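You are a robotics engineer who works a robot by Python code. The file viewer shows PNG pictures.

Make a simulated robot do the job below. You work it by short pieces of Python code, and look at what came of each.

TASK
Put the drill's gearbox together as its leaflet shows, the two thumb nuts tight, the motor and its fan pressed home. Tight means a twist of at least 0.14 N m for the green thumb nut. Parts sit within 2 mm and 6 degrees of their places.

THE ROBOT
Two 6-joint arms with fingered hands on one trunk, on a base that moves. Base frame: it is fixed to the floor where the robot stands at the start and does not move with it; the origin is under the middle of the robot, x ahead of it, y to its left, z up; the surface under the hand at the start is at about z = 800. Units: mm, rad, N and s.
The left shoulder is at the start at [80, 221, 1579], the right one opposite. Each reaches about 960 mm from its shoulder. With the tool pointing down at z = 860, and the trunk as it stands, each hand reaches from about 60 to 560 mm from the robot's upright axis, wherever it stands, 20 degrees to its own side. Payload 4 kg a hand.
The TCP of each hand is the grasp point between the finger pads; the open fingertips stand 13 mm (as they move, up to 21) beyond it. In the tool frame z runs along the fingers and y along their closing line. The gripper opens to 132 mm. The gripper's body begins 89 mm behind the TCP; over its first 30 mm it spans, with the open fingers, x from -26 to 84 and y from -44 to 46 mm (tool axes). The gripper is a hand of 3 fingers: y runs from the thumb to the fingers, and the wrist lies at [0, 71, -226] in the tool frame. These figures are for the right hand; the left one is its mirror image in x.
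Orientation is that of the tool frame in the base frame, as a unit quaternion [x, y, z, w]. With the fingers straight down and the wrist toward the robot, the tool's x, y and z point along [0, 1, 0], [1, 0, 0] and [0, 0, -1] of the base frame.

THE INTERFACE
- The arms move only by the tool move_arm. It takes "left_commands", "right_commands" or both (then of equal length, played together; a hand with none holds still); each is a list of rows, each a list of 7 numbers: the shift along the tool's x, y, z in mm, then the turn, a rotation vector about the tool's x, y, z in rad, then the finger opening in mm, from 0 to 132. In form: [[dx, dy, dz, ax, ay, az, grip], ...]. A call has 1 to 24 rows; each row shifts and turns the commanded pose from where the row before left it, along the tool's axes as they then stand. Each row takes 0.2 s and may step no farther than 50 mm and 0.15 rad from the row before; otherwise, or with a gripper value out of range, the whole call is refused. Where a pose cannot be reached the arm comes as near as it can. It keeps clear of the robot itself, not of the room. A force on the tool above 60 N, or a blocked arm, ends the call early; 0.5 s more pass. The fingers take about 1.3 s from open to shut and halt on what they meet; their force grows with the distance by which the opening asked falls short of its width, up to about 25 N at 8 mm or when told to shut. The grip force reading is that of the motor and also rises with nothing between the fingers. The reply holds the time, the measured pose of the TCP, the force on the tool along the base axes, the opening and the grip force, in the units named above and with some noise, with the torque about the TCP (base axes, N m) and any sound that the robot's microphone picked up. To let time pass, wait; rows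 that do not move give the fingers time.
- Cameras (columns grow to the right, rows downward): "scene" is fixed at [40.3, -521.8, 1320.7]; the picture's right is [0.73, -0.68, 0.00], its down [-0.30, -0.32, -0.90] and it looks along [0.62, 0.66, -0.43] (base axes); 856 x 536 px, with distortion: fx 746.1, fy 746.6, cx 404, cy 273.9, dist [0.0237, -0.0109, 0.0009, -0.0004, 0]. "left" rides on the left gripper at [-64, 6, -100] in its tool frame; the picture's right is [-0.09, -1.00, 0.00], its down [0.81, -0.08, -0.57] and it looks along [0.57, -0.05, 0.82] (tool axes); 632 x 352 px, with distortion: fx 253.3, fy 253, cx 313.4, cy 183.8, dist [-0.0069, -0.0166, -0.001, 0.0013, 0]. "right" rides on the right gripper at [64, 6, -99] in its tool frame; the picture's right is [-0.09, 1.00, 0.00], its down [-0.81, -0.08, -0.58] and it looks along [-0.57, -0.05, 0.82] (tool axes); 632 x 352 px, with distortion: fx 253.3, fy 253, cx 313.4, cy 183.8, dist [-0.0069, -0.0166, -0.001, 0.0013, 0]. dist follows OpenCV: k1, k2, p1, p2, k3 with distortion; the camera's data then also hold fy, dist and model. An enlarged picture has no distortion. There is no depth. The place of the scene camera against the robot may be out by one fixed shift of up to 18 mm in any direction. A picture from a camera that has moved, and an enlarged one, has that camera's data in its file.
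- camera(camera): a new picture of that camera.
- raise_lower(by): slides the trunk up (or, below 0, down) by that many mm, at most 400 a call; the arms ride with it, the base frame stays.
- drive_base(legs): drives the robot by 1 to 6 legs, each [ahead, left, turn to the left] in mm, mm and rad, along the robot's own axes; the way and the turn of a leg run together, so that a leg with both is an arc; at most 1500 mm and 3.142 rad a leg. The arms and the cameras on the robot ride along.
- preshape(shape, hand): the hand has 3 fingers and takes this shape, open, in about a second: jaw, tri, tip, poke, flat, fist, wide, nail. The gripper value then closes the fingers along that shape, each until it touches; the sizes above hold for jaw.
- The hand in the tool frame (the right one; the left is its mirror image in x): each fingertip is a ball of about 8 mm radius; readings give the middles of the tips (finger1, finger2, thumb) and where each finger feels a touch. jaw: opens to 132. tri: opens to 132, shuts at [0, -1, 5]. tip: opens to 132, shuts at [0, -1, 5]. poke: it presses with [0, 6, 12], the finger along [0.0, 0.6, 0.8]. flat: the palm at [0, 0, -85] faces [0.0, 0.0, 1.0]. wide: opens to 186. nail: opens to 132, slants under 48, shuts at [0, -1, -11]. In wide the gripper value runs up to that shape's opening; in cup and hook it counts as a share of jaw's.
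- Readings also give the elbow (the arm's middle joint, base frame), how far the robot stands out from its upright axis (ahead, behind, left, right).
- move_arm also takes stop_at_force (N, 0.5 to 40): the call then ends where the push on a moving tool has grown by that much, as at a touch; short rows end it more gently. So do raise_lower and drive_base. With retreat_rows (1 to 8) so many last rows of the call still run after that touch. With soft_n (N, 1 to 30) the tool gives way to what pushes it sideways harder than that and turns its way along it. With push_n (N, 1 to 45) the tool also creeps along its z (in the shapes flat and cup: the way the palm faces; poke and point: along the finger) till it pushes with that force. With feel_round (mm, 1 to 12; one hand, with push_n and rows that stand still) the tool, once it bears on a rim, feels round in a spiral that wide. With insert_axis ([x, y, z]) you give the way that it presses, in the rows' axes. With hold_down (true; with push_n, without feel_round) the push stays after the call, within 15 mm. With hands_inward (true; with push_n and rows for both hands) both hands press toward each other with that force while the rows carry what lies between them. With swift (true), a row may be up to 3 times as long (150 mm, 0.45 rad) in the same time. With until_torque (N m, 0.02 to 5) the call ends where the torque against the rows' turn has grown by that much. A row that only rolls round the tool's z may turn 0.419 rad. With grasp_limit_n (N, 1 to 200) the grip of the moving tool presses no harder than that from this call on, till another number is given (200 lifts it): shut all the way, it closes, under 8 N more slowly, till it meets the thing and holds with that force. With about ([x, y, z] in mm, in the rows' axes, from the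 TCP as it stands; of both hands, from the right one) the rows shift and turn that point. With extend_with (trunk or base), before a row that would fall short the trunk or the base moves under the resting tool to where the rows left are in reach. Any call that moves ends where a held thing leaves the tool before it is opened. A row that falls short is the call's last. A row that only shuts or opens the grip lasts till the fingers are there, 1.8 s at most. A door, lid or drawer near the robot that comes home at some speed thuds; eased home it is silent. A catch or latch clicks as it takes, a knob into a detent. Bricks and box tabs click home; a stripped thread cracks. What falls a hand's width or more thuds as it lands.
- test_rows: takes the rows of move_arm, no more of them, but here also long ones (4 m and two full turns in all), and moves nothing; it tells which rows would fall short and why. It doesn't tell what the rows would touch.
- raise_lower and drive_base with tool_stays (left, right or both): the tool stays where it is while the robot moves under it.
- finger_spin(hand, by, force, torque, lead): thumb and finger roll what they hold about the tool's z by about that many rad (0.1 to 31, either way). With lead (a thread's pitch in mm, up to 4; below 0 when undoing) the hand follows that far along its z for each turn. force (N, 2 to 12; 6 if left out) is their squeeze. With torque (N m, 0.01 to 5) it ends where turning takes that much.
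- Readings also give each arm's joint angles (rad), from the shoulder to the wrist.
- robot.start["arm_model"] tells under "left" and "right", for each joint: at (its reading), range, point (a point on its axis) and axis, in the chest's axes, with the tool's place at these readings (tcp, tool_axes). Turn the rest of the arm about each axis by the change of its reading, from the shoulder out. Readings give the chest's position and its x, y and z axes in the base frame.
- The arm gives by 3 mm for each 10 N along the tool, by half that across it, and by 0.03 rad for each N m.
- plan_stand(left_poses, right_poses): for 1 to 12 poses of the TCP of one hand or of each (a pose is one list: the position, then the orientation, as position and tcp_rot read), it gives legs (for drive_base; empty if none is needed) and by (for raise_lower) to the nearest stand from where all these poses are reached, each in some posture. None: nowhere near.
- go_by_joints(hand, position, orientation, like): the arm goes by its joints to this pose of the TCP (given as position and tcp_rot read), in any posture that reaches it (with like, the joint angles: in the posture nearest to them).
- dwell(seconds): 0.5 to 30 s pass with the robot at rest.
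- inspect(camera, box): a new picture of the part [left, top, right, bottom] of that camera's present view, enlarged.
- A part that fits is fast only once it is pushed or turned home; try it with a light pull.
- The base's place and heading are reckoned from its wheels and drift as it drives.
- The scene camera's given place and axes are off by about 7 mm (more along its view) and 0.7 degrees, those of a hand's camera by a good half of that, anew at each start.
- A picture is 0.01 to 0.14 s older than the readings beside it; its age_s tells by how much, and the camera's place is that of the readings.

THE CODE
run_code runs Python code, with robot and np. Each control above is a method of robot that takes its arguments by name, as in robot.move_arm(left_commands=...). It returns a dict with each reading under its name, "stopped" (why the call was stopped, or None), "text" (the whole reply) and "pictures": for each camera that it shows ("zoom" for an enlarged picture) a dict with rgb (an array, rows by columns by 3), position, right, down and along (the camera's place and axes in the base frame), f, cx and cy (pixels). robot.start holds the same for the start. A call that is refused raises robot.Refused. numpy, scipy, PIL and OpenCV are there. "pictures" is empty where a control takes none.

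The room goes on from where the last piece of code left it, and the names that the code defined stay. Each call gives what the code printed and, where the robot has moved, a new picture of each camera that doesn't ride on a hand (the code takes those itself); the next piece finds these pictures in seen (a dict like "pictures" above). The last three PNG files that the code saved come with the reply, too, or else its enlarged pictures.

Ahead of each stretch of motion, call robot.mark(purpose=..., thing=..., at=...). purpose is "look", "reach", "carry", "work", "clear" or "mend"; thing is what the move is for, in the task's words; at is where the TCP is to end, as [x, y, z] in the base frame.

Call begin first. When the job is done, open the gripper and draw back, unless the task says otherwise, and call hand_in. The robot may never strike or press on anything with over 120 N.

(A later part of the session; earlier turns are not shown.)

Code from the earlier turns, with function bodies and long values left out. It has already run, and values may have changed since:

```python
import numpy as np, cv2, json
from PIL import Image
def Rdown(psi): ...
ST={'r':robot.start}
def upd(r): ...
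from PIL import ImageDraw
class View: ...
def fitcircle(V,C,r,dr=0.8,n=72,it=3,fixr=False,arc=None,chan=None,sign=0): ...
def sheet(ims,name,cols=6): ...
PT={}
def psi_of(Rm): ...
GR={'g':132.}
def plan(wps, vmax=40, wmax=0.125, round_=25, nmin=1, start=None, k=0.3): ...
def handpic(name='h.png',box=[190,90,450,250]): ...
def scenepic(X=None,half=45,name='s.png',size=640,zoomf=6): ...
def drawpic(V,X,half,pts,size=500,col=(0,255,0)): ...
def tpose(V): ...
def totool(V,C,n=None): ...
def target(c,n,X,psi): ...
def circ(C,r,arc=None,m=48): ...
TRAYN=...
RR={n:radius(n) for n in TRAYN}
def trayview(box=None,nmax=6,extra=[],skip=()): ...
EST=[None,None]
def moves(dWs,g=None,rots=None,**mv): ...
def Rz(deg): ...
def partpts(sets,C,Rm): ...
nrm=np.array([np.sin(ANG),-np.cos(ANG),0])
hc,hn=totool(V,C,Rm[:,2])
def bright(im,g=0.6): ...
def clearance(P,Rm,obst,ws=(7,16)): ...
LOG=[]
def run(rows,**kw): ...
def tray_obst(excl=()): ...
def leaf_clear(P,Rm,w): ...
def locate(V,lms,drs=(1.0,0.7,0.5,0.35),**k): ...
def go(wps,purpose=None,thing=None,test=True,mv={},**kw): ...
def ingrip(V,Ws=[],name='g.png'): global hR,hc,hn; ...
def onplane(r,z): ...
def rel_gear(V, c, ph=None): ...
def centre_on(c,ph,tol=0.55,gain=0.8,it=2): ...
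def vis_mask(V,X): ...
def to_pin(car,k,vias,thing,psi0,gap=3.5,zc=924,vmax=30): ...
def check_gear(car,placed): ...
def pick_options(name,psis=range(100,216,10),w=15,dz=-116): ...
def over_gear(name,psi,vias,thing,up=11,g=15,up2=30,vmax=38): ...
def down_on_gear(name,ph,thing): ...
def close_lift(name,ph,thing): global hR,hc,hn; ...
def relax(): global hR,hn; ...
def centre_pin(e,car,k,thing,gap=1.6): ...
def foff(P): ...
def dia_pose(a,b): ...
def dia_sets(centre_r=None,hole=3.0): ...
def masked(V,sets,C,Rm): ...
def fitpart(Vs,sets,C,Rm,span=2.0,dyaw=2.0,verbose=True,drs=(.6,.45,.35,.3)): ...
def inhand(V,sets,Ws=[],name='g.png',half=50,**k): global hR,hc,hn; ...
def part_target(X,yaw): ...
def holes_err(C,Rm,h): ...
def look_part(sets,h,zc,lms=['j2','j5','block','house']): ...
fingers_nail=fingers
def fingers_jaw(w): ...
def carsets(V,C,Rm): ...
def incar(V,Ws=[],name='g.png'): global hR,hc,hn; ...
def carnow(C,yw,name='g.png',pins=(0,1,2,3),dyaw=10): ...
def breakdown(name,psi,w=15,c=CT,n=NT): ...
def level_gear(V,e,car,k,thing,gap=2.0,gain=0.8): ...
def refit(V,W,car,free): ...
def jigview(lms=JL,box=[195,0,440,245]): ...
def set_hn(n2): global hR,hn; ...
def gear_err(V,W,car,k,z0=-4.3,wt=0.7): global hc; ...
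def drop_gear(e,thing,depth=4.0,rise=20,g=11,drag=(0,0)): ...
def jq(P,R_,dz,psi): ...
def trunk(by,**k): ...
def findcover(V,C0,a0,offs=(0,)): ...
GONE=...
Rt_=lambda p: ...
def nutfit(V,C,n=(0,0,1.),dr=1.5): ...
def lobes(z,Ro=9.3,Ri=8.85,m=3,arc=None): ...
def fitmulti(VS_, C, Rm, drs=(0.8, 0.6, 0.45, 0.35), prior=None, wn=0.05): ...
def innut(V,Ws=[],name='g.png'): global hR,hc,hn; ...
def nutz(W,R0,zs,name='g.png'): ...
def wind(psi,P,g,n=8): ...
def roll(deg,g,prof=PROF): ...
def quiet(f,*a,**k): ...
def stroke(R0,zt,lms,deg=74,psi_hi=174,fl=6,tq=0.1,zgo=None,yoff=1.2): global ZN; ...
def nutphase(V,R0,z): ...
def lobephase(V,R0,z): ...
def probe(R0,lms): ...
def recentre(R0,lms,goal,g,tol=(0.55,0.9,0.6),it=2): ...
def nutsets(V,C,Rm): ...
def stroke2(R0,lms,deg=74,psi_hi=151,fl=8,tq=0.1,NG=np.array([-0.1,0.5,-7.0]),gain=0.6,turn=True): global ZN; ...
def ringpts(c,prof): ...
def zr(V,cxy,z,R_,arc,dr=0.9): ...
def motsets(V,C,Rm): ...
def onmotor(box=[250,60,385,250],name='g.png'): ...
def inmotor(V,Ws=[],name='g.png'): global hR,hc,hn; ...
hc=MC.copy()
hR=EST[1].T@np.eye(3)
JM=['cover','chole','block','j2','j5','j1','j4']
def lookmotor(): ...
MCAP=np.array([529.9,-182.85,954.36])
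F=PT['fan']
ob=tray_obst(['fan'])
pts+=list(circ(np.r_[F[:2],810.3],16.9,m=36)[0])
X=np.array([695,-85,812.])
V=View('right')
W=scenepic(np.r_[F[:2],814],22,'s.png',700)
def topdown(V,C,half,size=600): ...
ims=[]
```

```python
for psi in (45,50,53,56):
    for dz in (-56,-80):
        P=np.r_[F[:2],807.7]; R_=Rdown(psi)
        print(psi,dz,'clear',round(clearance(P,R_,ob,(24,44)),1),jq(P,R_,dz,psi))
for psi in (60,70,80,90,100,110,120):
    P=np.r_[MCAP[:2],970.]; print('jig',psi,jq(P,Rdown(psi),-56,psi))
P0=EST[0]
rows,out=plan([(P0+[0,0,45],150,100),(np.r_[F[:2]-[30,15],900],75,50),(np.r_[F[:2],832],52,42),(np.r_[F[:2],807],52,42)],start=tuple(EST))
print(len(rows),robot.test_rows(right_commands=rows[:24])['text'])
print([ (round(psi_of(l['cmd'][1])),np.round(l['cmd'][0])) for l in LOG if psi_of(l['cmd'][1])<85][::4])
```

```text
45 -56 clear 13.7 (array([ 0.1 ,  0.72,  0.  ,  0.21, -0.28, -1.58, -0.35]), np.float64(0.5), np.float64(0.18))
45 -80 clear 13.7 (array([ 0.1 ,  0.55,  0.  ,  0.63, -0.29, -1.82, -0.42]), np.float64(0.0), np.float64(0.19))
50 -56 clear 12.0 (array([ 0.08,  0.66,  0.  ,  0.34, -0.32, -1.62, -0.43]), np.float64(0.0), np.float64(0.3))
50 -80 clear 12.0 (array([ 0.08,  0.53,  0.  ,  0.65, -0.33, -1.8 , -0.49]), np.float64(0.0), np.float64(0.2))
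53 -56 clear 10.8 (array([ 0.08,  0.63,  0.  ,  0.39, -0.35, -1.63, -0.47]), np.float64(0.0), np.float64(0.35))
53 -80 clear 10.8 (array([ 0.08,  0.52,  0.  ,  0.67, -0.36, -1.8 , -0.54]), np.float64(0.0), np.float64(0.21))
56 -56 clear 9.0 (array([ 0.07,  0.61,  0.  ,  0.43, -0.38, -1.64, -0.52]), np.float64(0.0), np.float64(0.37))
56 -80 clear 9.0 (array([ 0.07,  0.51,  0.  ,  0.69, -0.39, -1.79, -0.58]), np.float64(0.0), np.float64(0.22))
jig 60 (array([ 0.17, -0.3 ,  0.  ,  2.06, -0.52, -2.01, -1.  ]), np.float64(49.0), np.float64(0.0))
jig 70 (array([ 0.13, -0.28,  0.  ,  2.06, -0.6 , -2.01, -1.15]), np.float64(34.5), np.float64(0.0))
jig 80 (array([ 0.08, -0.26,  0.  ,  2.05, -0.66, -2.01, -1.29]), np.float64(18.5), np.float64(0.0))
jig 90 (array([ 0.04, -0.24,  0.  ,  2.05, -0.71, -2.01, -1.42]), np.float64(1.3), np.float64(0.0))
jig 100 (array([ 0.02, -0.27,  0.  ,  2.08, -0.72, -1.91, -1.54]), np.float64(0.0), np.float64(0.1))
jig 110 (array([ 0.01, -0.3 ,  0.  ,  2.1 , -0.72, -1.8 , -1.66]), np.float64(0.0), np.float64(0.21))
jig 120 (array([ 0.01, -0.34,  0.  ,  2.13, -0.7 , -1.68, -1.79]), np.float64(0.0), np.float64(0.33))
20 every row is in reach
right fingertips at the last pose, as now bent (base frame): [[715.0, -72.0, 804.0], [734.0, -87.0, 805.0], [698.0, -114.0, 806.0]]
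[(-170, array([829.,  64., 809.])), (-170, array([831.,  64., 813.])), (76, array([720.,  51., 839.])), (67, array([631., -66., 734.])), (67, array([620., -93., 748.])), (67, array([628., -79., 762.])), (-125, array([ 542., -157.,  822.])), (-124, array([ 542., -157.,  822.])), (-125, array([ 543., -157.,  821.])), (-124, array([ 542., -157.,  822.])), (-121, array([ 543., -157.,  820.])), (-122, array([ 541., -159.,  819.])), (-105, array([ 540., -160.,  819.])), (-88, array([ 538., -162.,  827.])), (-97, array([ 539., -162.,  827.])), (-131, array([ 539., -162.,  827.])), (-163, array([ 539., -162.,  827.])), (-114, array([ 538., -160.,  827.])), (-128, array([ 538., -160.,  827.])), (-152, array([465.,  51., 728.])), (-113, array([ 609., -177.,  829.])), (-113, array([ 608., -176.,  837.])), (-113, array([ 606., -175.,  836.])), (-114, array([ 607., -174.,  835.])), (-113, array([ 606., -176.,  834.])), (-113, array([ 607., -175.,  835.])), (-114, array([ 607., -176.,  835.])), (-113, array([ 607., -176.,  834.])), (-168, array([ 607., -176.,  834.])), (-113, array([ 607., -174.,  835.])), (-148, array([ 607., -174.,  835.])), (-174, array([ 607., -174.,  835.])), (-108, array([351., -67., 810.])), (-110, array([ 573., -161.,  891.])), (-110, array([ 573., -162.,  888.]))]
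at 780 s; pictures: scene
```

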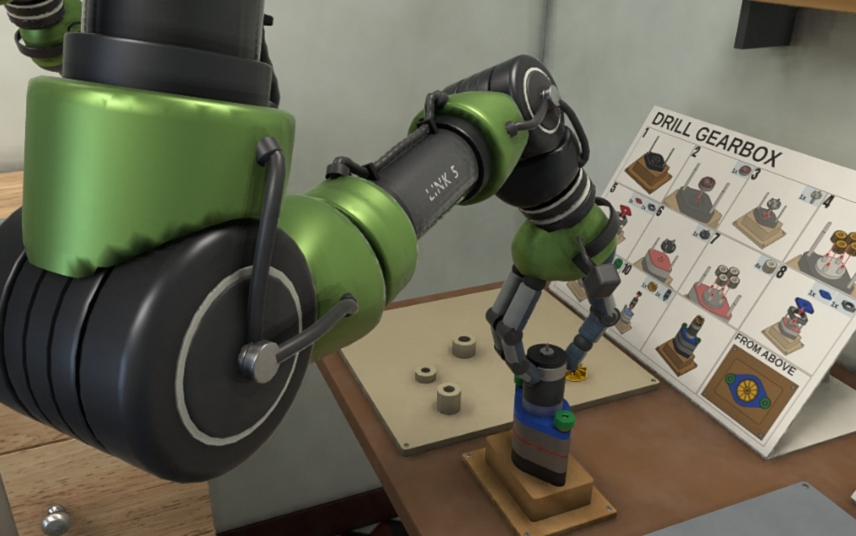

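```python
robot.mark(purpose='clear',thing='motor',at=[531.5,-184.8,946.7])
r=quiet(moves,[(0,0,-2.5),(0,0,0)],g=[0,48])
r=upd(robot.preshape(shape='nail',hand='right')); GR['g']=132.; fingers=fingers_nail
print(r['stopped'],r['right_position'],r['right_contact_force'])
EST[0]=np.array([531.5,-184.8,946.7]); P0=EST[0].copy()
r=go([(P0+[0,0,50],150,110),(np.r_[F[:2]-[70,33],975],105,70),(np.r_[F[:2]-[8,4],885],60,46),(np.r_[F[:2],832],53,42)],'reach','fan',round_=22)
```

```text
None [532.0, -185.2, 948.0] [-0.1, -0.2, 0.0]
t 786.9 P [709.5 -94.8 830.4] psi 53.2 tilt [4. 1.] F [0.3, 0.2, -1.0] T [0.01, -0.01, -0.03] w 41.6 gf 0.1 stop: None
  tips [[12.2, 29.1, -11.0], [-12.0, 29.1, -10.5], [0.5, -29.9, -12.3]]
  cam-pose [710.12 -94.9  830.33] psi 53.03 tilt [ 0.5 -1.1]
at 787 s; pictures: scene
```

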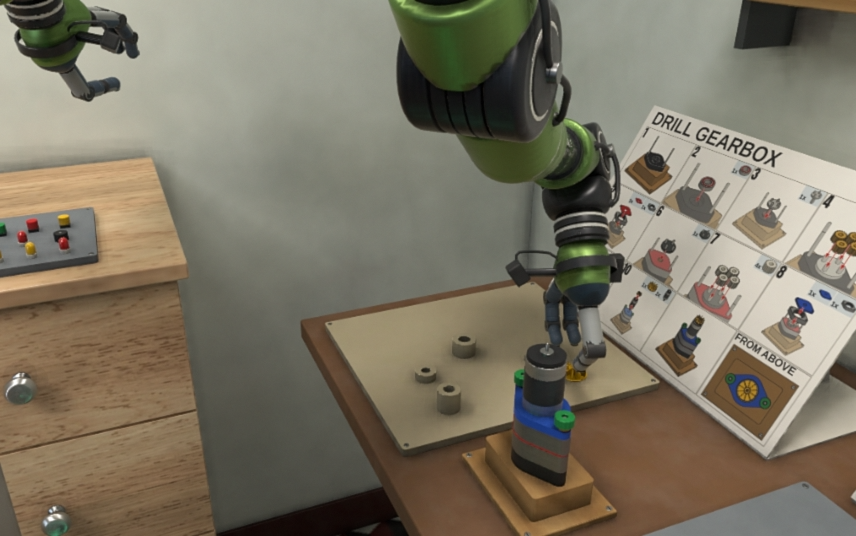

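```python
print(ST['r']['text'][-420:])
handpic('h.png',[0,0,632,352])
V=View('right').grab([240,100,400,240]); Pt,Rt=tpose(V)
pts=np.r_[circ(np.r_[F[:2],810.3],16.9,m=48)[0],circ(F,5.1,m=24)[0],circ(F,1.75,m=12)[0]]
W=scenepic(np.r_[F[:2],822],32,'s.png')
sheet([drawpic(V,F-[0,0,5],28,pts,640),drawpic(W,np.r_[F[:2],822],32,pts,640)],'g.png')
```

```text
ght_joint angles: [0.068, 0.501, 0.0, 0.71, -0.356, -1.81, -0.538]
right_elbow: [462.6, -150.6, 1213.1]
right joints allow a turn about the tool's z of: [3.665, -2.443]
trunk travel left (down, up): [-777.0, 63.0]
robot x, y, heading: [96.5, -61.6, 0.44]
stands out: [658.0, 290.0, 360.0, 337.0]
chest position: [101.5, -59.8, 1524.3]
chest axes: [[0.9066, 0.4221, -0.0023], [-0.4221, 0.9066, 0.0], [0.0021, 0.001, 1.0]]
at 787 s; pictures: h.png, s.png, g.png
```

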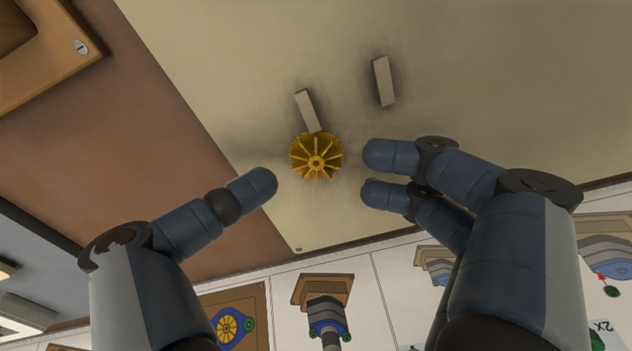

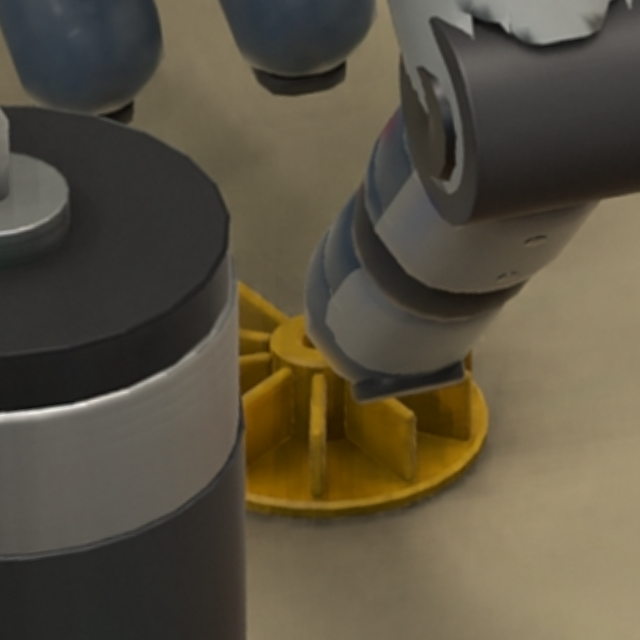

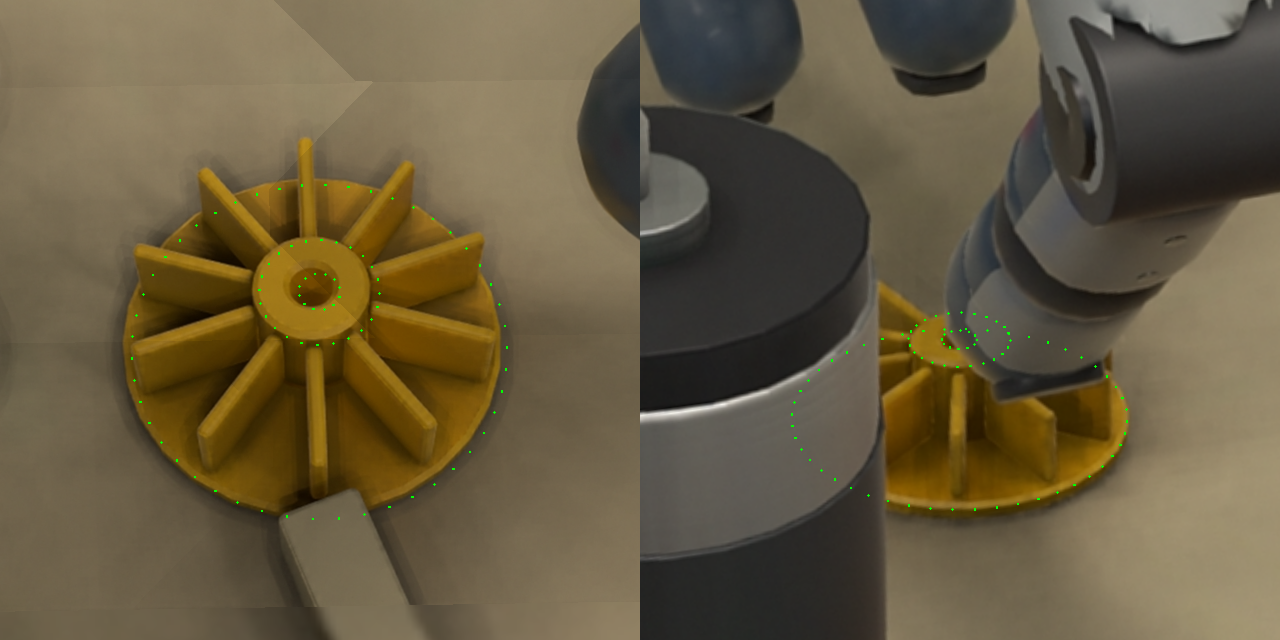

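```python
print({k:(PT[k],RR[k]) for k in ('s1','s2','s3','s4','fan')})
V=trayview([240,100,400,240],extra=[circ(np.r_[F[:2],810.3],16.9,m=64)+(None,0)])
for z,r_,d in ((819.6,5.1,.7),(819.6,2.1,.35),(810.3,16.9,.8)):
    print(z,fitcircle(V,np.r_[F[:2],z],r_,d))
ims=[]
for z in (818.5,810.3):
    im=topdown(V,np.r_[F[:2],z],20); d=ImageDraw.Draw(im)
    for a in range(0,360,10):
        u,v=300+300/20*15.5*np.cos(np.radians(a)),300-300/20*15.5*np.sin(np.radians(a)); d.ellipse([u-1.5,v-1.5,u+1.5,v+1.5],fill=(0,255,0) if a%30 else (255,0,0))
    ims.append(im)
sheet(ims,'g.png'); print(totool(V,F,np.array([0,0,1.])))
```

```text
{'s1': (array([869.09,  88.67, 809.46]), 3.030564704138641), 's2': (array([571.87, 202.09, 809.54]), 2.9770661734365014), 's3': (array([ 769.54, -171.37,  809.48]), 2.969625314856236), 's4': (array([472.51, -57.61, 809.49]), 3.0747461827730915), 'fan': (array([711.12, -97.45, 819.61]), 1.864808093381237)}
  lm ['fan', 's3']
  locate dv [ 0.66  0.74 -1.87 -0.78 -0.4   0.33] inl [(32, 32), (18, 27), (33, 54)]
  true [709.49 -95.29 829.79] psi 53.14
819.6 (array([711.12, -97.41, 819.6 ]), np.float64(4.989910485468507), 0.02069443435847263)
819.6 (array([711.12, -97.42, 819.6 ]), np.float64(1.8660161866177625), 0.0065443343042598245)
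810.3 (array([711.21, -97.55, 810.3 ]), np.float64(16.956976426722353), 0.02788447608027589)
(array([-2.6 , -0.75, 10.17]), array([ 0.,  0., -1.]))
at 787 s; pictures: g.png
```

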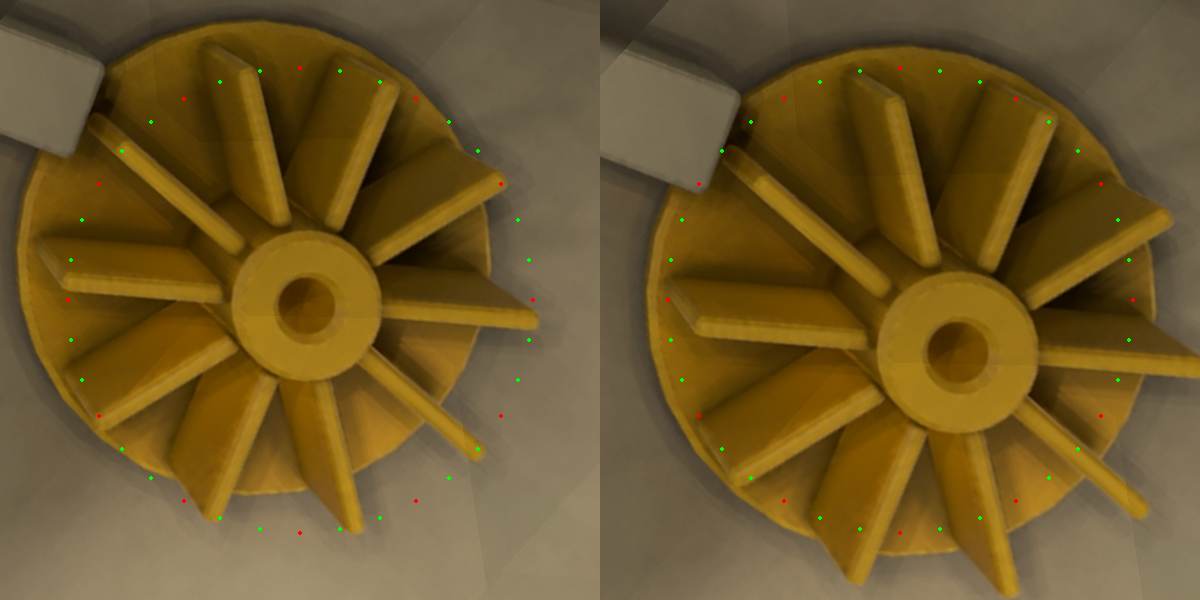

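```python
Rg=Rdown(50.5); Pg=np.r_[F[:2],811.0]-Rg@np.array([0.2,1.0,0])
r=go([(np.r_[Pg[:2],823],Rg,41),(Pg,Rg,39)],'reach','fan',vmax=8,round_=2,mv=dict(stop_at_force=4))
V=trayview([235,100,405,250],extra=[circ(np.r_[F[:2],810.3],16.95,m=64)+(None,0)]); print(totool(V,F))
W=scenepic(np.r_[F[:2],818],32,'s.png'); sheet([drawpic(V,F-[0,0,5],34,[],640),drawpic(W,np.r_[F[:2],818],32,[],640)],'g.png')
```

```text
t 788.2 P [711.  -98.3 814.4] psi 50.0 tilt [1. 2.] F [-0.3, 0.0, 0.2] T [0.0, -0.01, -0.01] w 39.3 gf 0.0 stop: None
  tips [[12.1, 28.6, -11.0], [-11.5, 27.6, -10.6], [0.5, -28.5, -12.8]]
  cam-pose [711.41 -99.83 814.96] psi 49.98 tilt [0.9 4.4]
  lm ['fan', 's3']
  locate dv [-0.69  1.63 -2.58 -0.06 -1.29  0.32] inl [(32, 32), (14, 23), (36, 52)]
  true [710.91 -99.18 814.  ] psi 50.16
[ 0.97  1.45 -5.61]
at 788 s; pictures: scene, s.png, g.png
```

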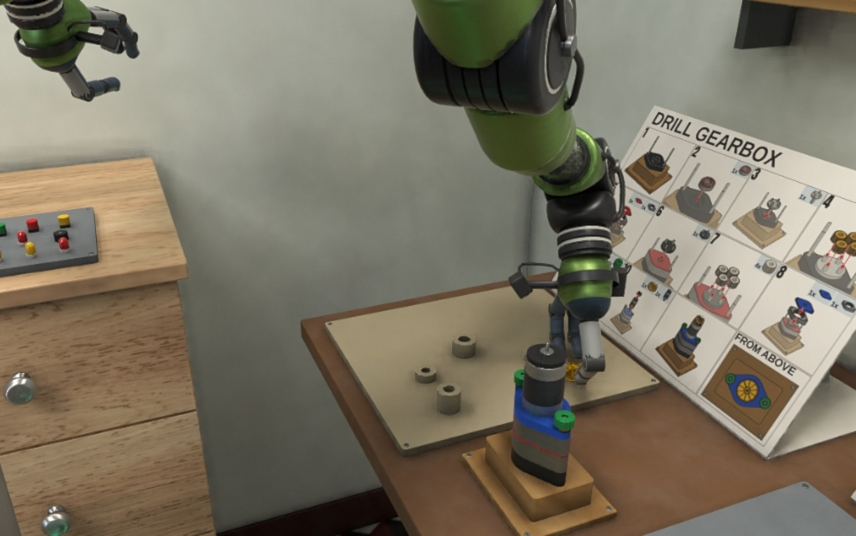

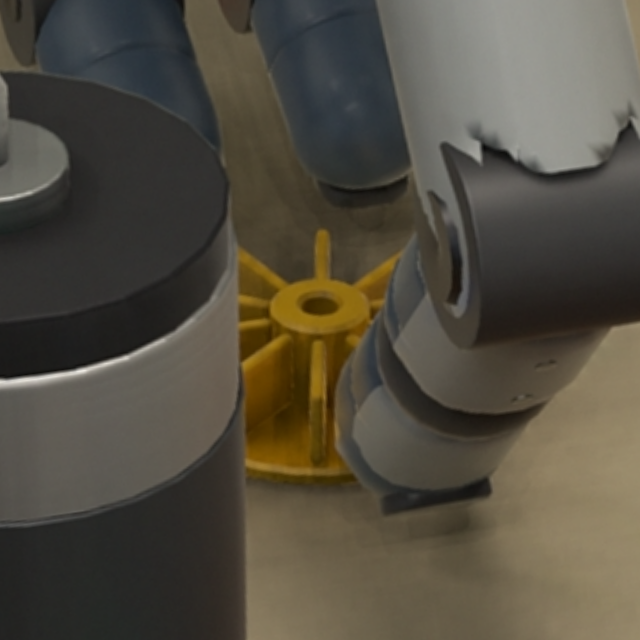

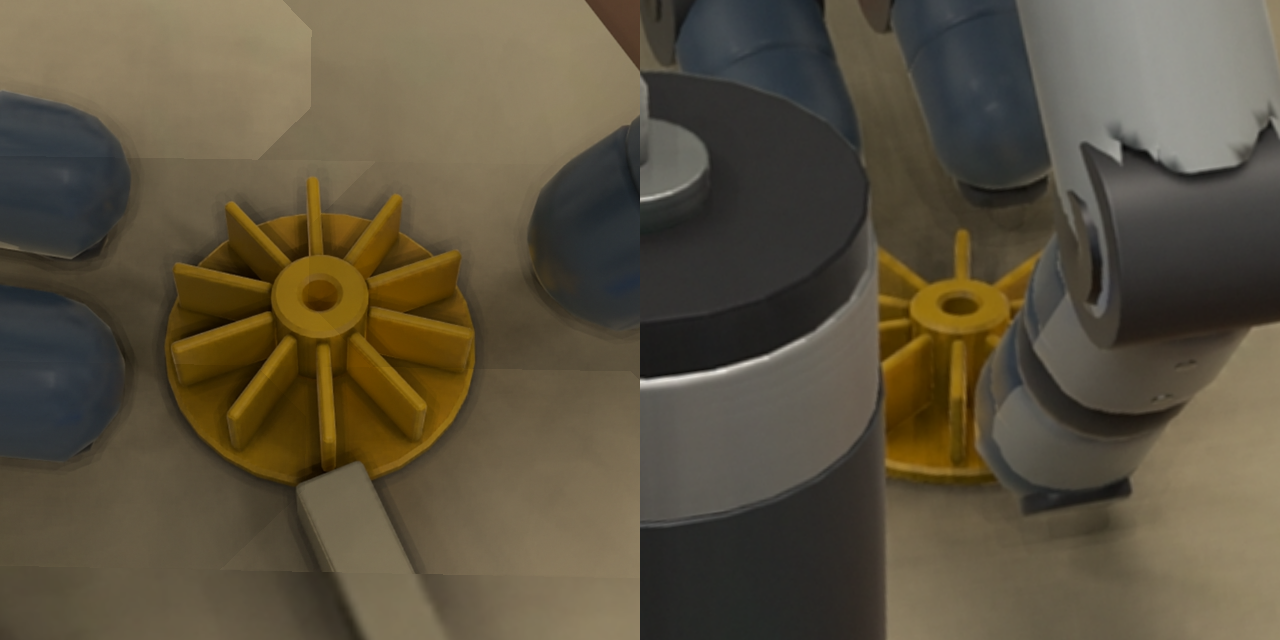

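```python
r=run([[0.7,0.4,3.0,0,0,0,39.],[0,0,1.5,0,0,0,39.]]+[[0,0,0,0,0,0,39.]]*3,push_n=2.5)
V=trayview([235,100,405,250],extra=[circ(np.r_[F[:2],810.3],16.95,m=64)+(None,0)]); print(totool(V,F))
W=scenepic(np.r_[F[:2],818],32,'s.png'); sheet([drawpic(V,F-[0,0,5],34,[],640),drawpic(W,np.r_[F[:2],818],32,[],640)],'g.png')
```

```text
t 789.7 P [712.  -98.8 808.5] psi 50.2 tilt [-1.  3.] F [-0.7, -1.0, 3.4] T [-0.04, 0.08, 0.0] w 39.2 gf 0.1 stop: None
  tips [[12.1, 28.6, -11.0], [-11.5, 27.6, -10.6], [0.5, -28.5, -12.8]]
  > right_mean force: [0.3, -0.94, 3.36]
  > right_touch: [-, -, [-1.2, -28.4, -0.8]]
  cam-pose [711.7  -98.78 807.78] psi 50.01 tilt [0.2 4.7]
  lm ['fan', 's3']
  locate dv [-1.46  1.55 -3.02 -0.71 -0.25 -0.64] inl [(32, 32), (16, 21), (38, 51)]
  true [711.   -98.87 808.24] psi 50.20
[  0.84   1.13 -11.38]
at 790 s; pictures: scene, s.png, g.png
```

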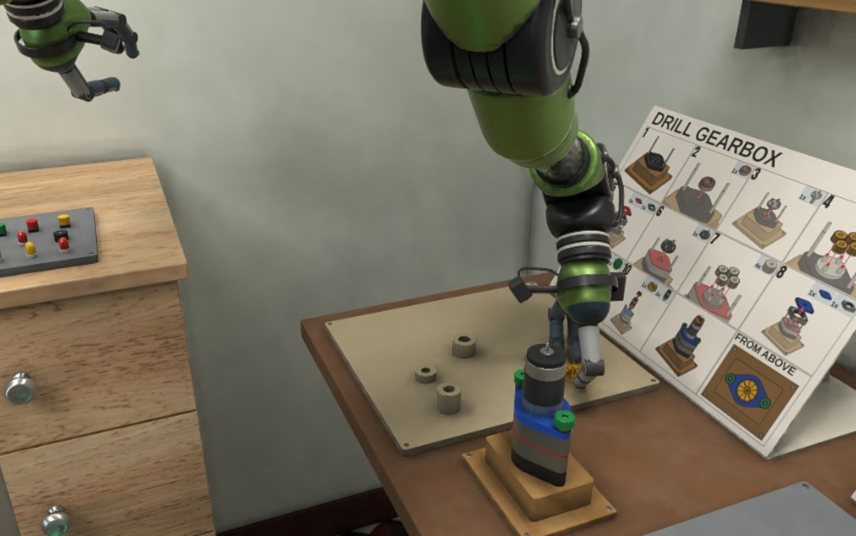

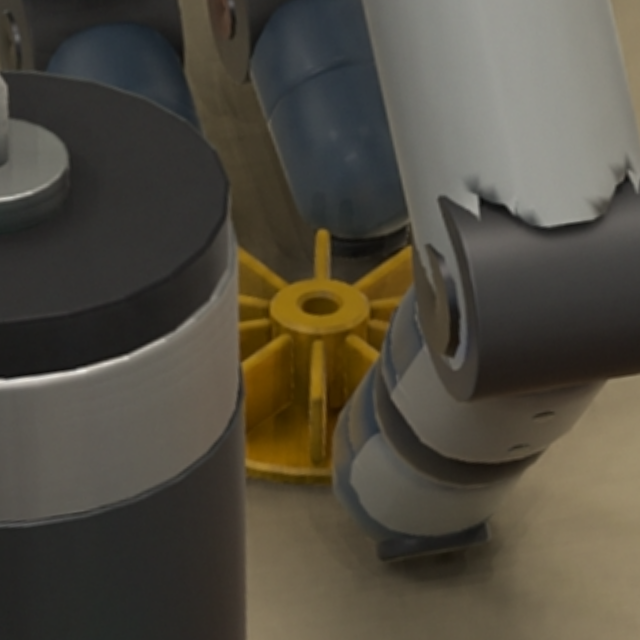

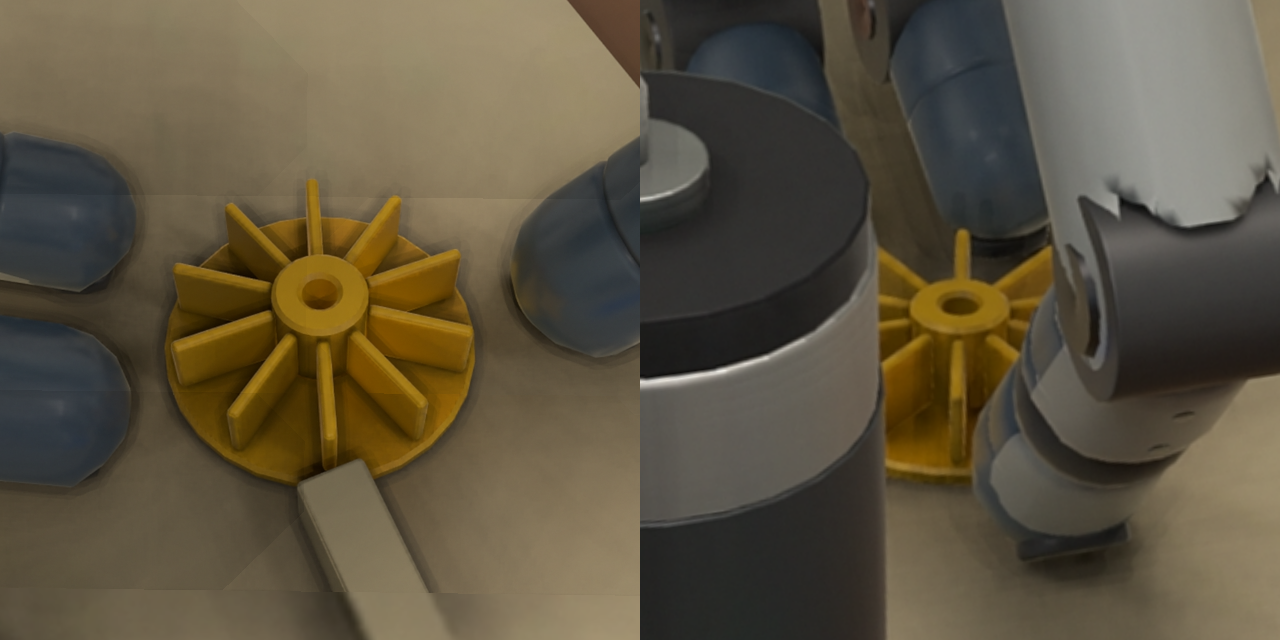

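```python
r=run([[0,0,0,0,0,0,0.]]*3,push_n=2,grasp_limit_n=5)
def fansets(V,C,Rm):
    o=Rm.T@(V.pose()[0]-C); t=o[:2]/np.linalg.norm(o[:2]); out=[]
    def part(r_,z,lo,hi,m=64):
        P,N=circ((0,0,z),r_,m=m); c=N[:,:2]@t; k=(c>=lo)&(c<=hi); out.append((P[k],N[k],None,0))
    part(4.99,0,-1,0.0,48); part(1.866,0,-1,1,32); part(16.955,-9.3,-1,-0.1,96); part(16.955,-10.6,0.3,1,96)
    # blade tops: both long edges
    for k in range(10):
        a=np.radians(FPH+36*k); u=np.array([np.cos(a),np.sin(a),0]); v=np.array([-u[1],u[0],0]); s=-np.sign(v[:2]@t)
        rr=np.linspace(10,15,6); out.append((rr[:,None]*u+s*0.58*v+[0,0,-1.1],np.tile(s*v,(6,1)),None,0))
    return masked(V,out,C,Rm)
FPH=31.0
V=View('right').grab([235,100,405,250]); locate(V,[circ(PT['s3'],RR['s3'],m=32)+(None,0)]) if V.grab3(PT['s3'],5) is not None else None
W=scenepic(np.r_[F[:2],818],32,'s.png'); sheet([drawpic(V,F-[0,0,5],34,partpts(fansets(V,F,np.eye(3)),F,np.eye(3)),640),drawpic(W,np.r_[F[:2],818],32,circ(F,4.99,m=24)[0],640)],'g.png')
```

```text
t 791.2 P [712.  -99.1 808.1] psi 50.1 tilt [0. 0.] F [0.6, 0.4, 0.5] T [-0.02, -0.01, 0.01] w 24.7 gf 4.6 stop: None
  tips [[11.7, 20.5, -11.0], [-11.6, 20.2, -10.9], [0.2, -20.4, -12.4]]
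  > right_mean force: [0.04, -0.11, 1.85]
  > right_touch: [[7.3, 14.9, -7.2], [-7.2, 15.2, -7.1], [0.2, -13.9, -11.0]]
  cam-pose [712.75 -99.27 809.29] psi 50.02 tilt [0.2 2.3]
  locate dv [ 2.73 -1.    0.56 -0.65 -1.45  0.48] inl [(15, 22)]
at 791 s; pictures: scene, s.png, g.png
```

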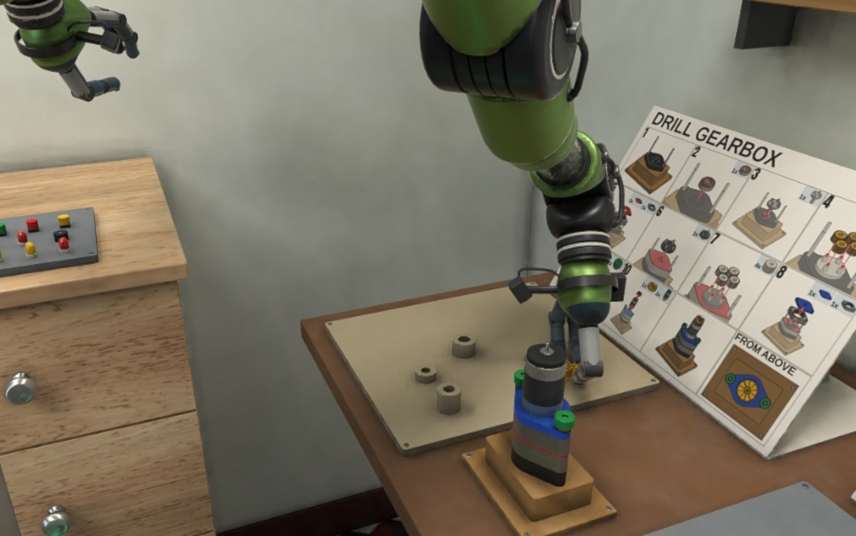

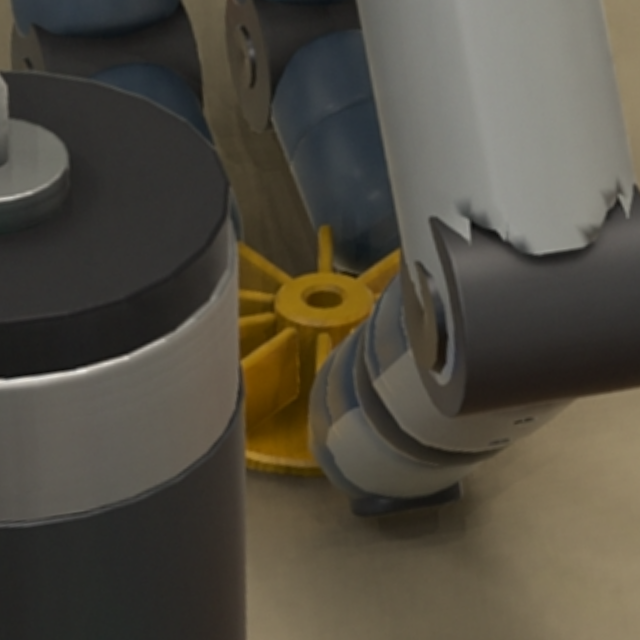

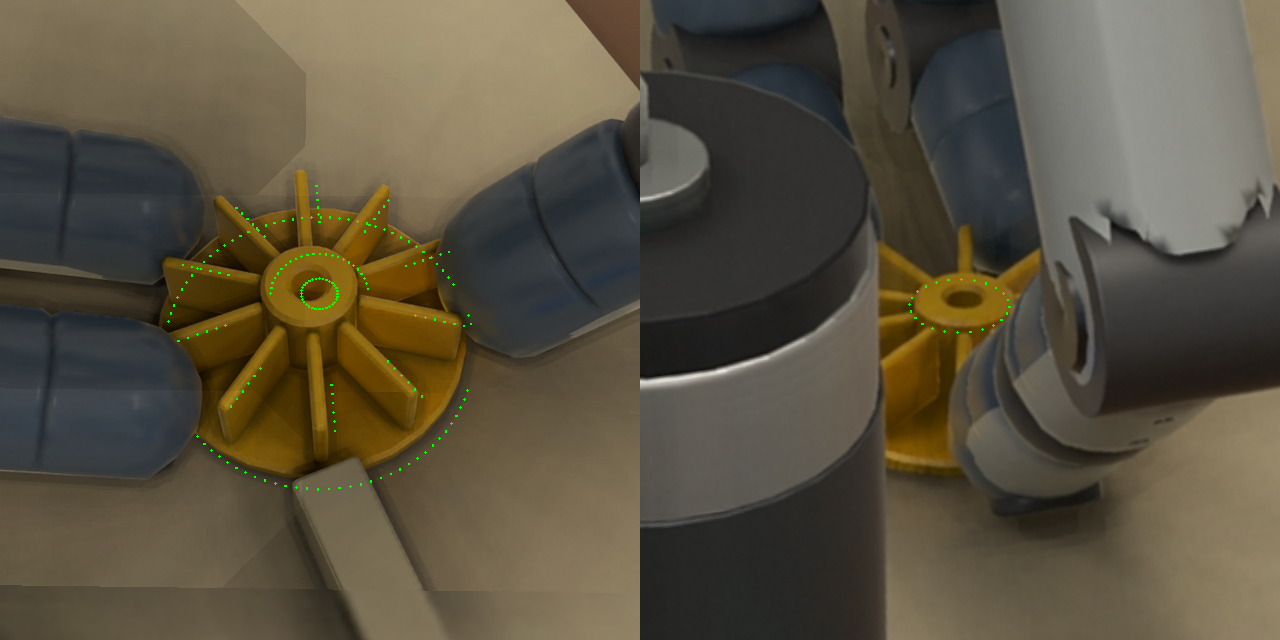

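```python
def infan(V,Ws=[],name='g.png',pre=True):
    global hc,hn,hR
    Pt,Rt=tpose(V); C0=Pt+Rt@hc; R0_=Rt@hR; c=fitcircle(V,C0,4.99,1.3)[0] if pre else C0
    c=fitcircle(V,c,1.866,0.5)[0]
    C,Rm,n1,n2=fitmulti([(X_,fansets) for X_ in [V]+Ws],c,R0_,drs=(1.0,.7,.5,.4,.3),wn=0.05); hc,hR=Rt.T@(C-Pt),Rt.T@Rm; hn=hR[:,2]
    print('  fan',np.round(C,2),'axis',np.round(Rm[:,2]*1000),'inl',n1,n2,'in hand',hc,np.round(hn*1000))
    sheet([bright(drawpic(X_,C-[0,0,6],26 if X_.cam=='right' else 32,partpts(fansets(X_,C,Rm),C,Rm),640),0.8) for X_ in [V]+Ws],name); return C,Rm
hR=tpose(V)[1].T@np.eye(3); hc=np.array([0.1,2.0,-11.4]); hn=hR[:,2]
C,Rm=infan(V); EST[0]=np.array([711.0,-98.9,808.2])
robot.mark(purpose='carry',thing='fan',at=[711.0,-98.9,828.0])
r=moves([(0,0,5),(0,0,8),(0,0,8)])
V=View('right').grab([235,100,405,250]); C,Rm=infan(V)
```

```text
fan [713.24 -97.98 818.67] axis [  -4.   13. 1000.] inl 131 193 in hand [ -0.74   1.94 -10.77] [   16.     6. -1000.]
t 792.3 P [709.7 -99.6 829.2] psi 50.1 tilt [1. 2.] F [0.6, -0.2, -1.3] T [0.0, 0.04, 0.04] w 24.6 gf 5.2 stop: None
  tips [[11.7, 20.5, -11.0], [-11.6, 20.2, -10.9], [0.2, -20.4, -12.4]]
  > right_touch: [[6.4, 14.9, -8.0], [-6.7, 15.5, -7.0], [0.0, -14.1, -11.7]]
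  cam-pose [712.55 -98.81 828.8 ] psi 50.06 tilt [1.5 0.6]
  fan [713.96 -97.42 840.27] axis [  10.   15. 1000.] inl 143 194 in hand [ -0.18   1.98 -11.47] [    4.    19. -1000.]
at 792 s; pictures: scene, g.png
```

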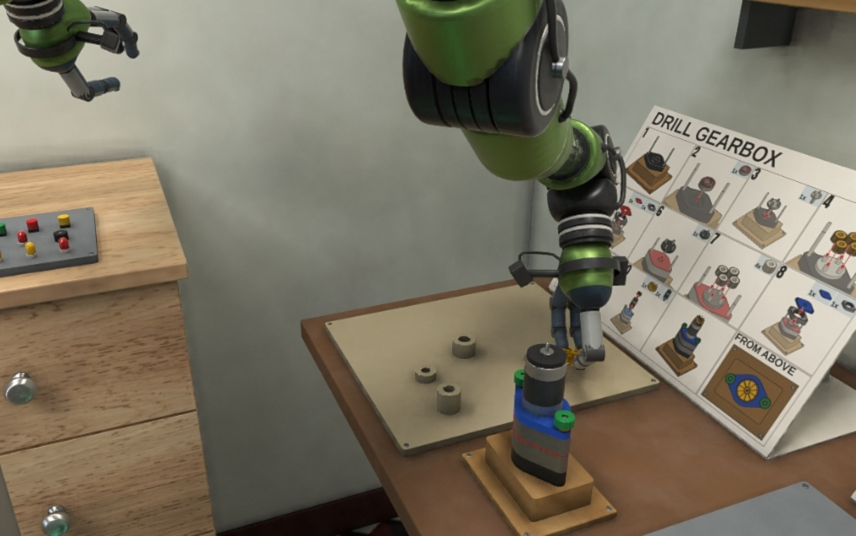

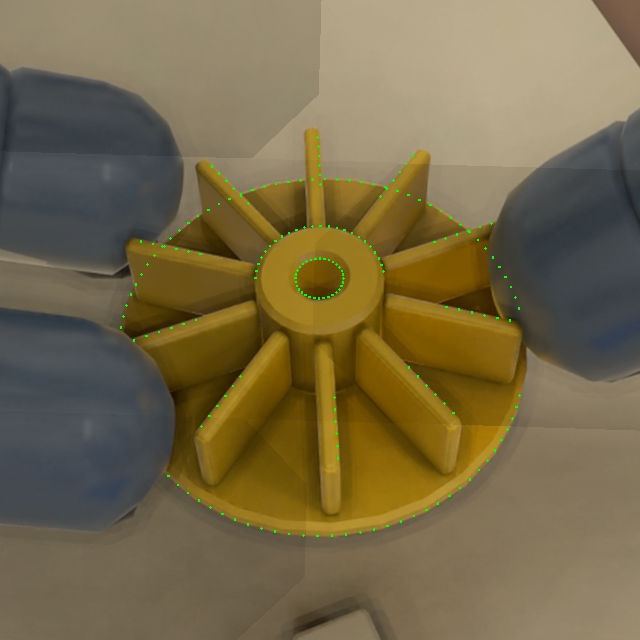

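```python
EST[0]=np.array([711.0,-98.9,829.0])
TIP=MCAP+[0,0,11]
Pg,Rg=target(hc,hn,TIP+[0,0,10.6+10],128)
print(Pg)
r=go([(np.array([700,-104,900.]),62,0),(np.array([622,-141,992.]),102,0),(Pg+[10,5,12],Rg,0),(Pg,Rg,0)],'carry','fan',round_=20)
handpic('h.png',[150,0,480,260]); W=scenepic(TIP+[0,0,5],40,'s.png')
```

```text
[ 530.82 -184.38  974.45]
right hand would fall short: row 4 (row 4: joint 5 at its end (1 is at the shoulder); short by 14.0 mm and 0.052 rad; another posture of the arm reaches the last pose; with extend_with the robot looks for a place from which the rows are in reach)
right fingertips at the last pose, as now bent (base frame): [[511.0, -177.0, 987.0], [530.0, -162.0, 987.0], [546.0, -201.0, 987.0]]
Traceback (most recent call last):
  File "code266", line 5, in <module>
    r=go([(np.array([700,-104,900.]),62,0),(np.array([622,-141,992.]),102,0),(Pg+[10,5,12],Rg,0),(Pg,Rg,0)],'carry','fan',round_=20)
  File "code83", line 8, in go
    if not t.startswith('every row'): print(t); raise RuntimeError('reach')
                                                ^^^^^^^^^^^^^^^^^^^^^^^^^^^
RuntimeError: reach
at 792 s; pictures: scene
```

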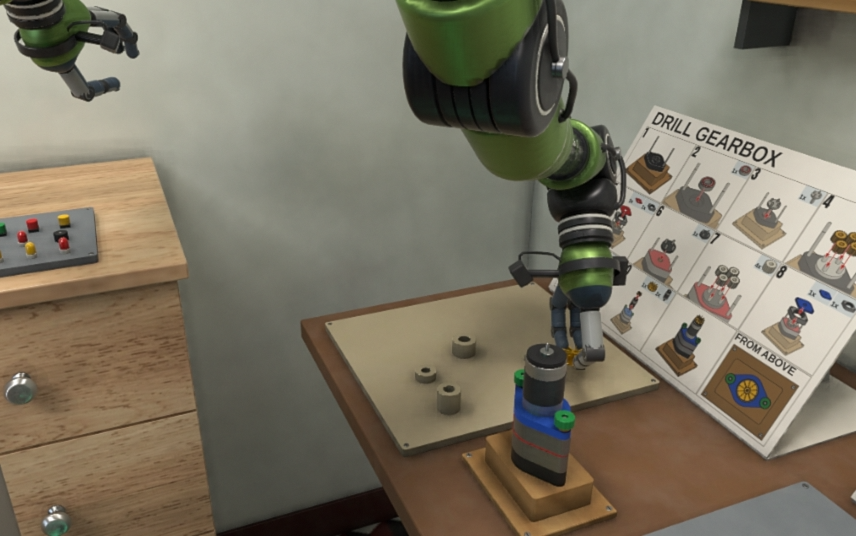

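```python
wps=[(np.array([706,-101,868.]),76,0),(np.array([678,-114,932.]),106,0),(np.array([610,-146,988.]),123,0),(Pg+[10,5,10],Rg,0),(Pg,Rg,0)]
for w in wps: print(jq(w[0],Rdown(w[1]) if np.isscalar(w[1]) else w[1],-56,w[1] if np.isscalar(w[1]) else 128))
r=go(wps,'carry','fan',round_=20)
handpic('h.png',[150,0,480,260]); W=scenepic(TIP+[0,0,5],40,'s.png')
```

```text
(array([ 0.04,  0.36,  0.  ,  1.05, -0.56, -1.83, -0.96]), np.float64(0.0), np.float64(0.18))
(array([0.01, 0.14, 0.  , 1.54, 2.44, 1.75, 1.61]), np.float64(0.0), np.float64(0.26))
(array([ 0.01, -0.1 ,  0.  ,  1.97, -0.7 , -1.71, -1.88]), np.float64(0.0), np.float64(0.3))
(array([ 0.04, -0.32,  0.  ,  2.16, -0.65, -1.62, -1.95]), np.float64(0.0), np.float64(0.38))
(array([ 0.04, -0.36,  0.  ,  2.16, -0.65, -1.59, -1.93]), np.float64(0.0), np.float64(0.41))
t 796.1 P [ 534.1 -185.6  976.4] psi 128.1 tilt [11. 12.] F [0.2, 0.8, -0.2] T [0.0, -0.02, 0.02] w 24.5 gf 5.0 stop: None
  tips [[11.7, 20.5, -11.0], [-11.6, 20.2, -10.9], [0.2, -20.4, -12.4]]
  > right_touch: [[7.4, 15.1, -8.4], [-6.9, 14.7, -8.1], [0.2, -13.6, -10.3]]
  cam-pose [ 534.56 -185.24  974.24] psi 128.02 tilt [10.4 11.7]
at 796 s; pictures: scene, h.png, s.png
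```

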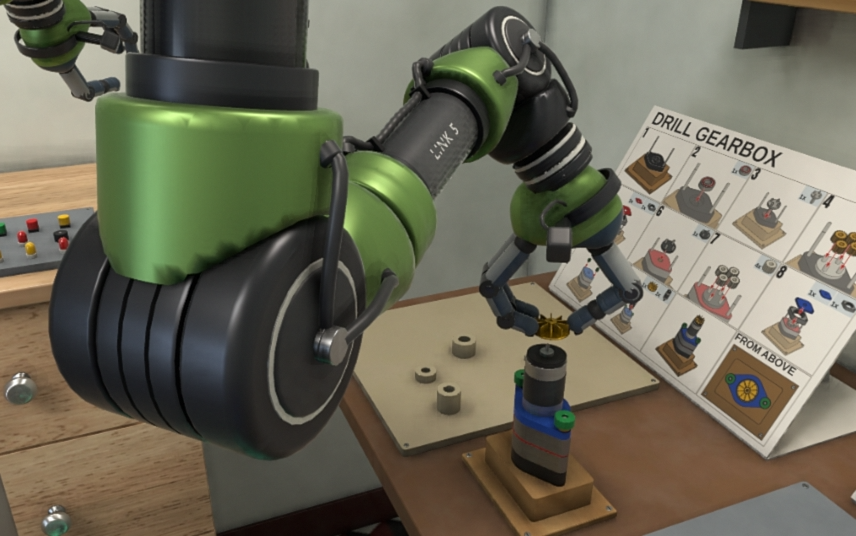

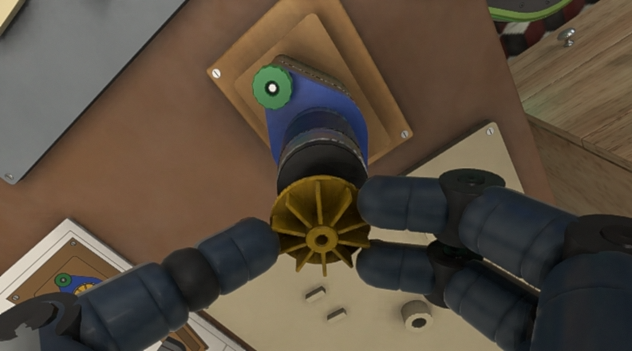

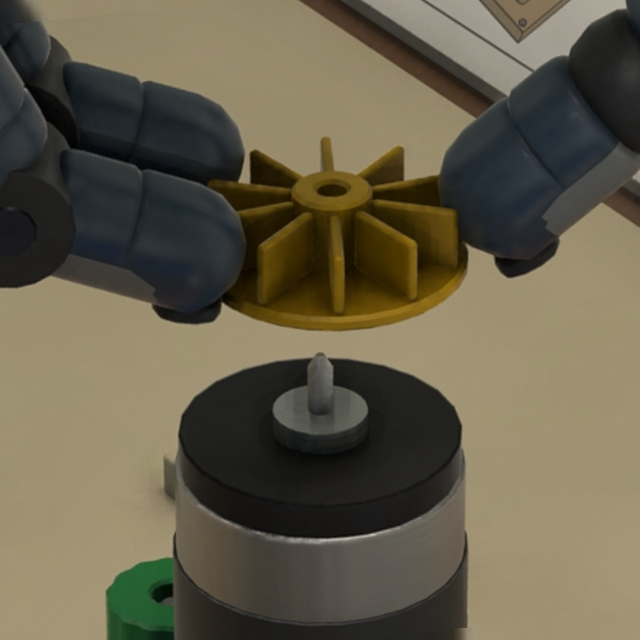

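```python
def motseat(V,C,Rm):
    o=Rm.T@(V.pose()[0]-C); t=o[:2]/np.linalg.norm(o[:2]); out=[]
    def part(r_,z,lo,hi,m=64):
        P,N=circ((0,0,z),r_,m=m); c=N[:,:2]@t; k=(c>=lo)&(c<=hi); out.append((P[k],N[k],None,0))
    if V.cam=='scene': part(17.75,0,-1,0.1); part(6.12,2.95,-1,1,32)
    part(18.3,-56.45,0.45,1); part(18.85,-44.95,0.45,1)
    return masked(V,out,C,Rm)
def lookfan():
    V=View('right').grab([195,0,440,290]); locate(V,JM); EST[:]=tpose(V); print('  true',EST[0])
    W=View('scene'); W.grab3(MCAP+[0,0,5],24,dz=40)
    C,Rm=infan(V,[W]); print('  bore mouth vs tip',np.round(C-10.6*Rm[:,2]-TIP,2)); return V,W,C,Rm
V,W,C,Rm=lookfan()
print('hand only',fitmulti([(V,fansets)],C,Rm,drs=(.7,.5,.4,.3))[0],'scene only',fitmulti([(W,fansets)],C,Rm,drs=(.7,.5,.4,.3))[0])
print('scene boss',fitcircle(W,MCAP+[0,0,2.95],6.12,.6),'cap',fitcircle(W,MCAP,17.75,.6,arc=[(-55,125)],fixr=True))
pts=np.r_[circ(MCAP,17.75,m=64)[0],circ(MCAP+[0,0,-44.95],18.85,m=64)[0],circ(MCAP+[0,0,-56.45],18.3,m=64)[0]]
bright(drawpic(V,MCAP-[0,0,20],45,pts,800),0.6).save('h.png')
```

```text
locate dv [-0.39  1.04 -1.27  1.15  0.09 -2.37] inl [(37, 47), (3, 9), (42, 56), (18, 24), (0, 0), (24, 24), (0, 4)]
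  true [ 532.85 -184.88  976.28]
  fan [ 531.6  -183.47  988.47] axis [  18.   15. 1000.] inl 186 377 in hand [  0.15   2.08 -12.16] [  -21.    16. -1000.]
  bore mouth vs tip [ 1.5  -0.78 12.51]
hand only [ 531.91 -183.2   987.55] scene only [ 538.53 -178.82  983.76]
scene boss (array([ 529.91, -182.93,  957.31]), np.float64(6.061946255654362), 0.030928257259419188) cap (array([ 529.78, -183.03,  954.36]), 17.75, 0.05159747084877459)
at 796 s; pictures: g.png, h.png
```

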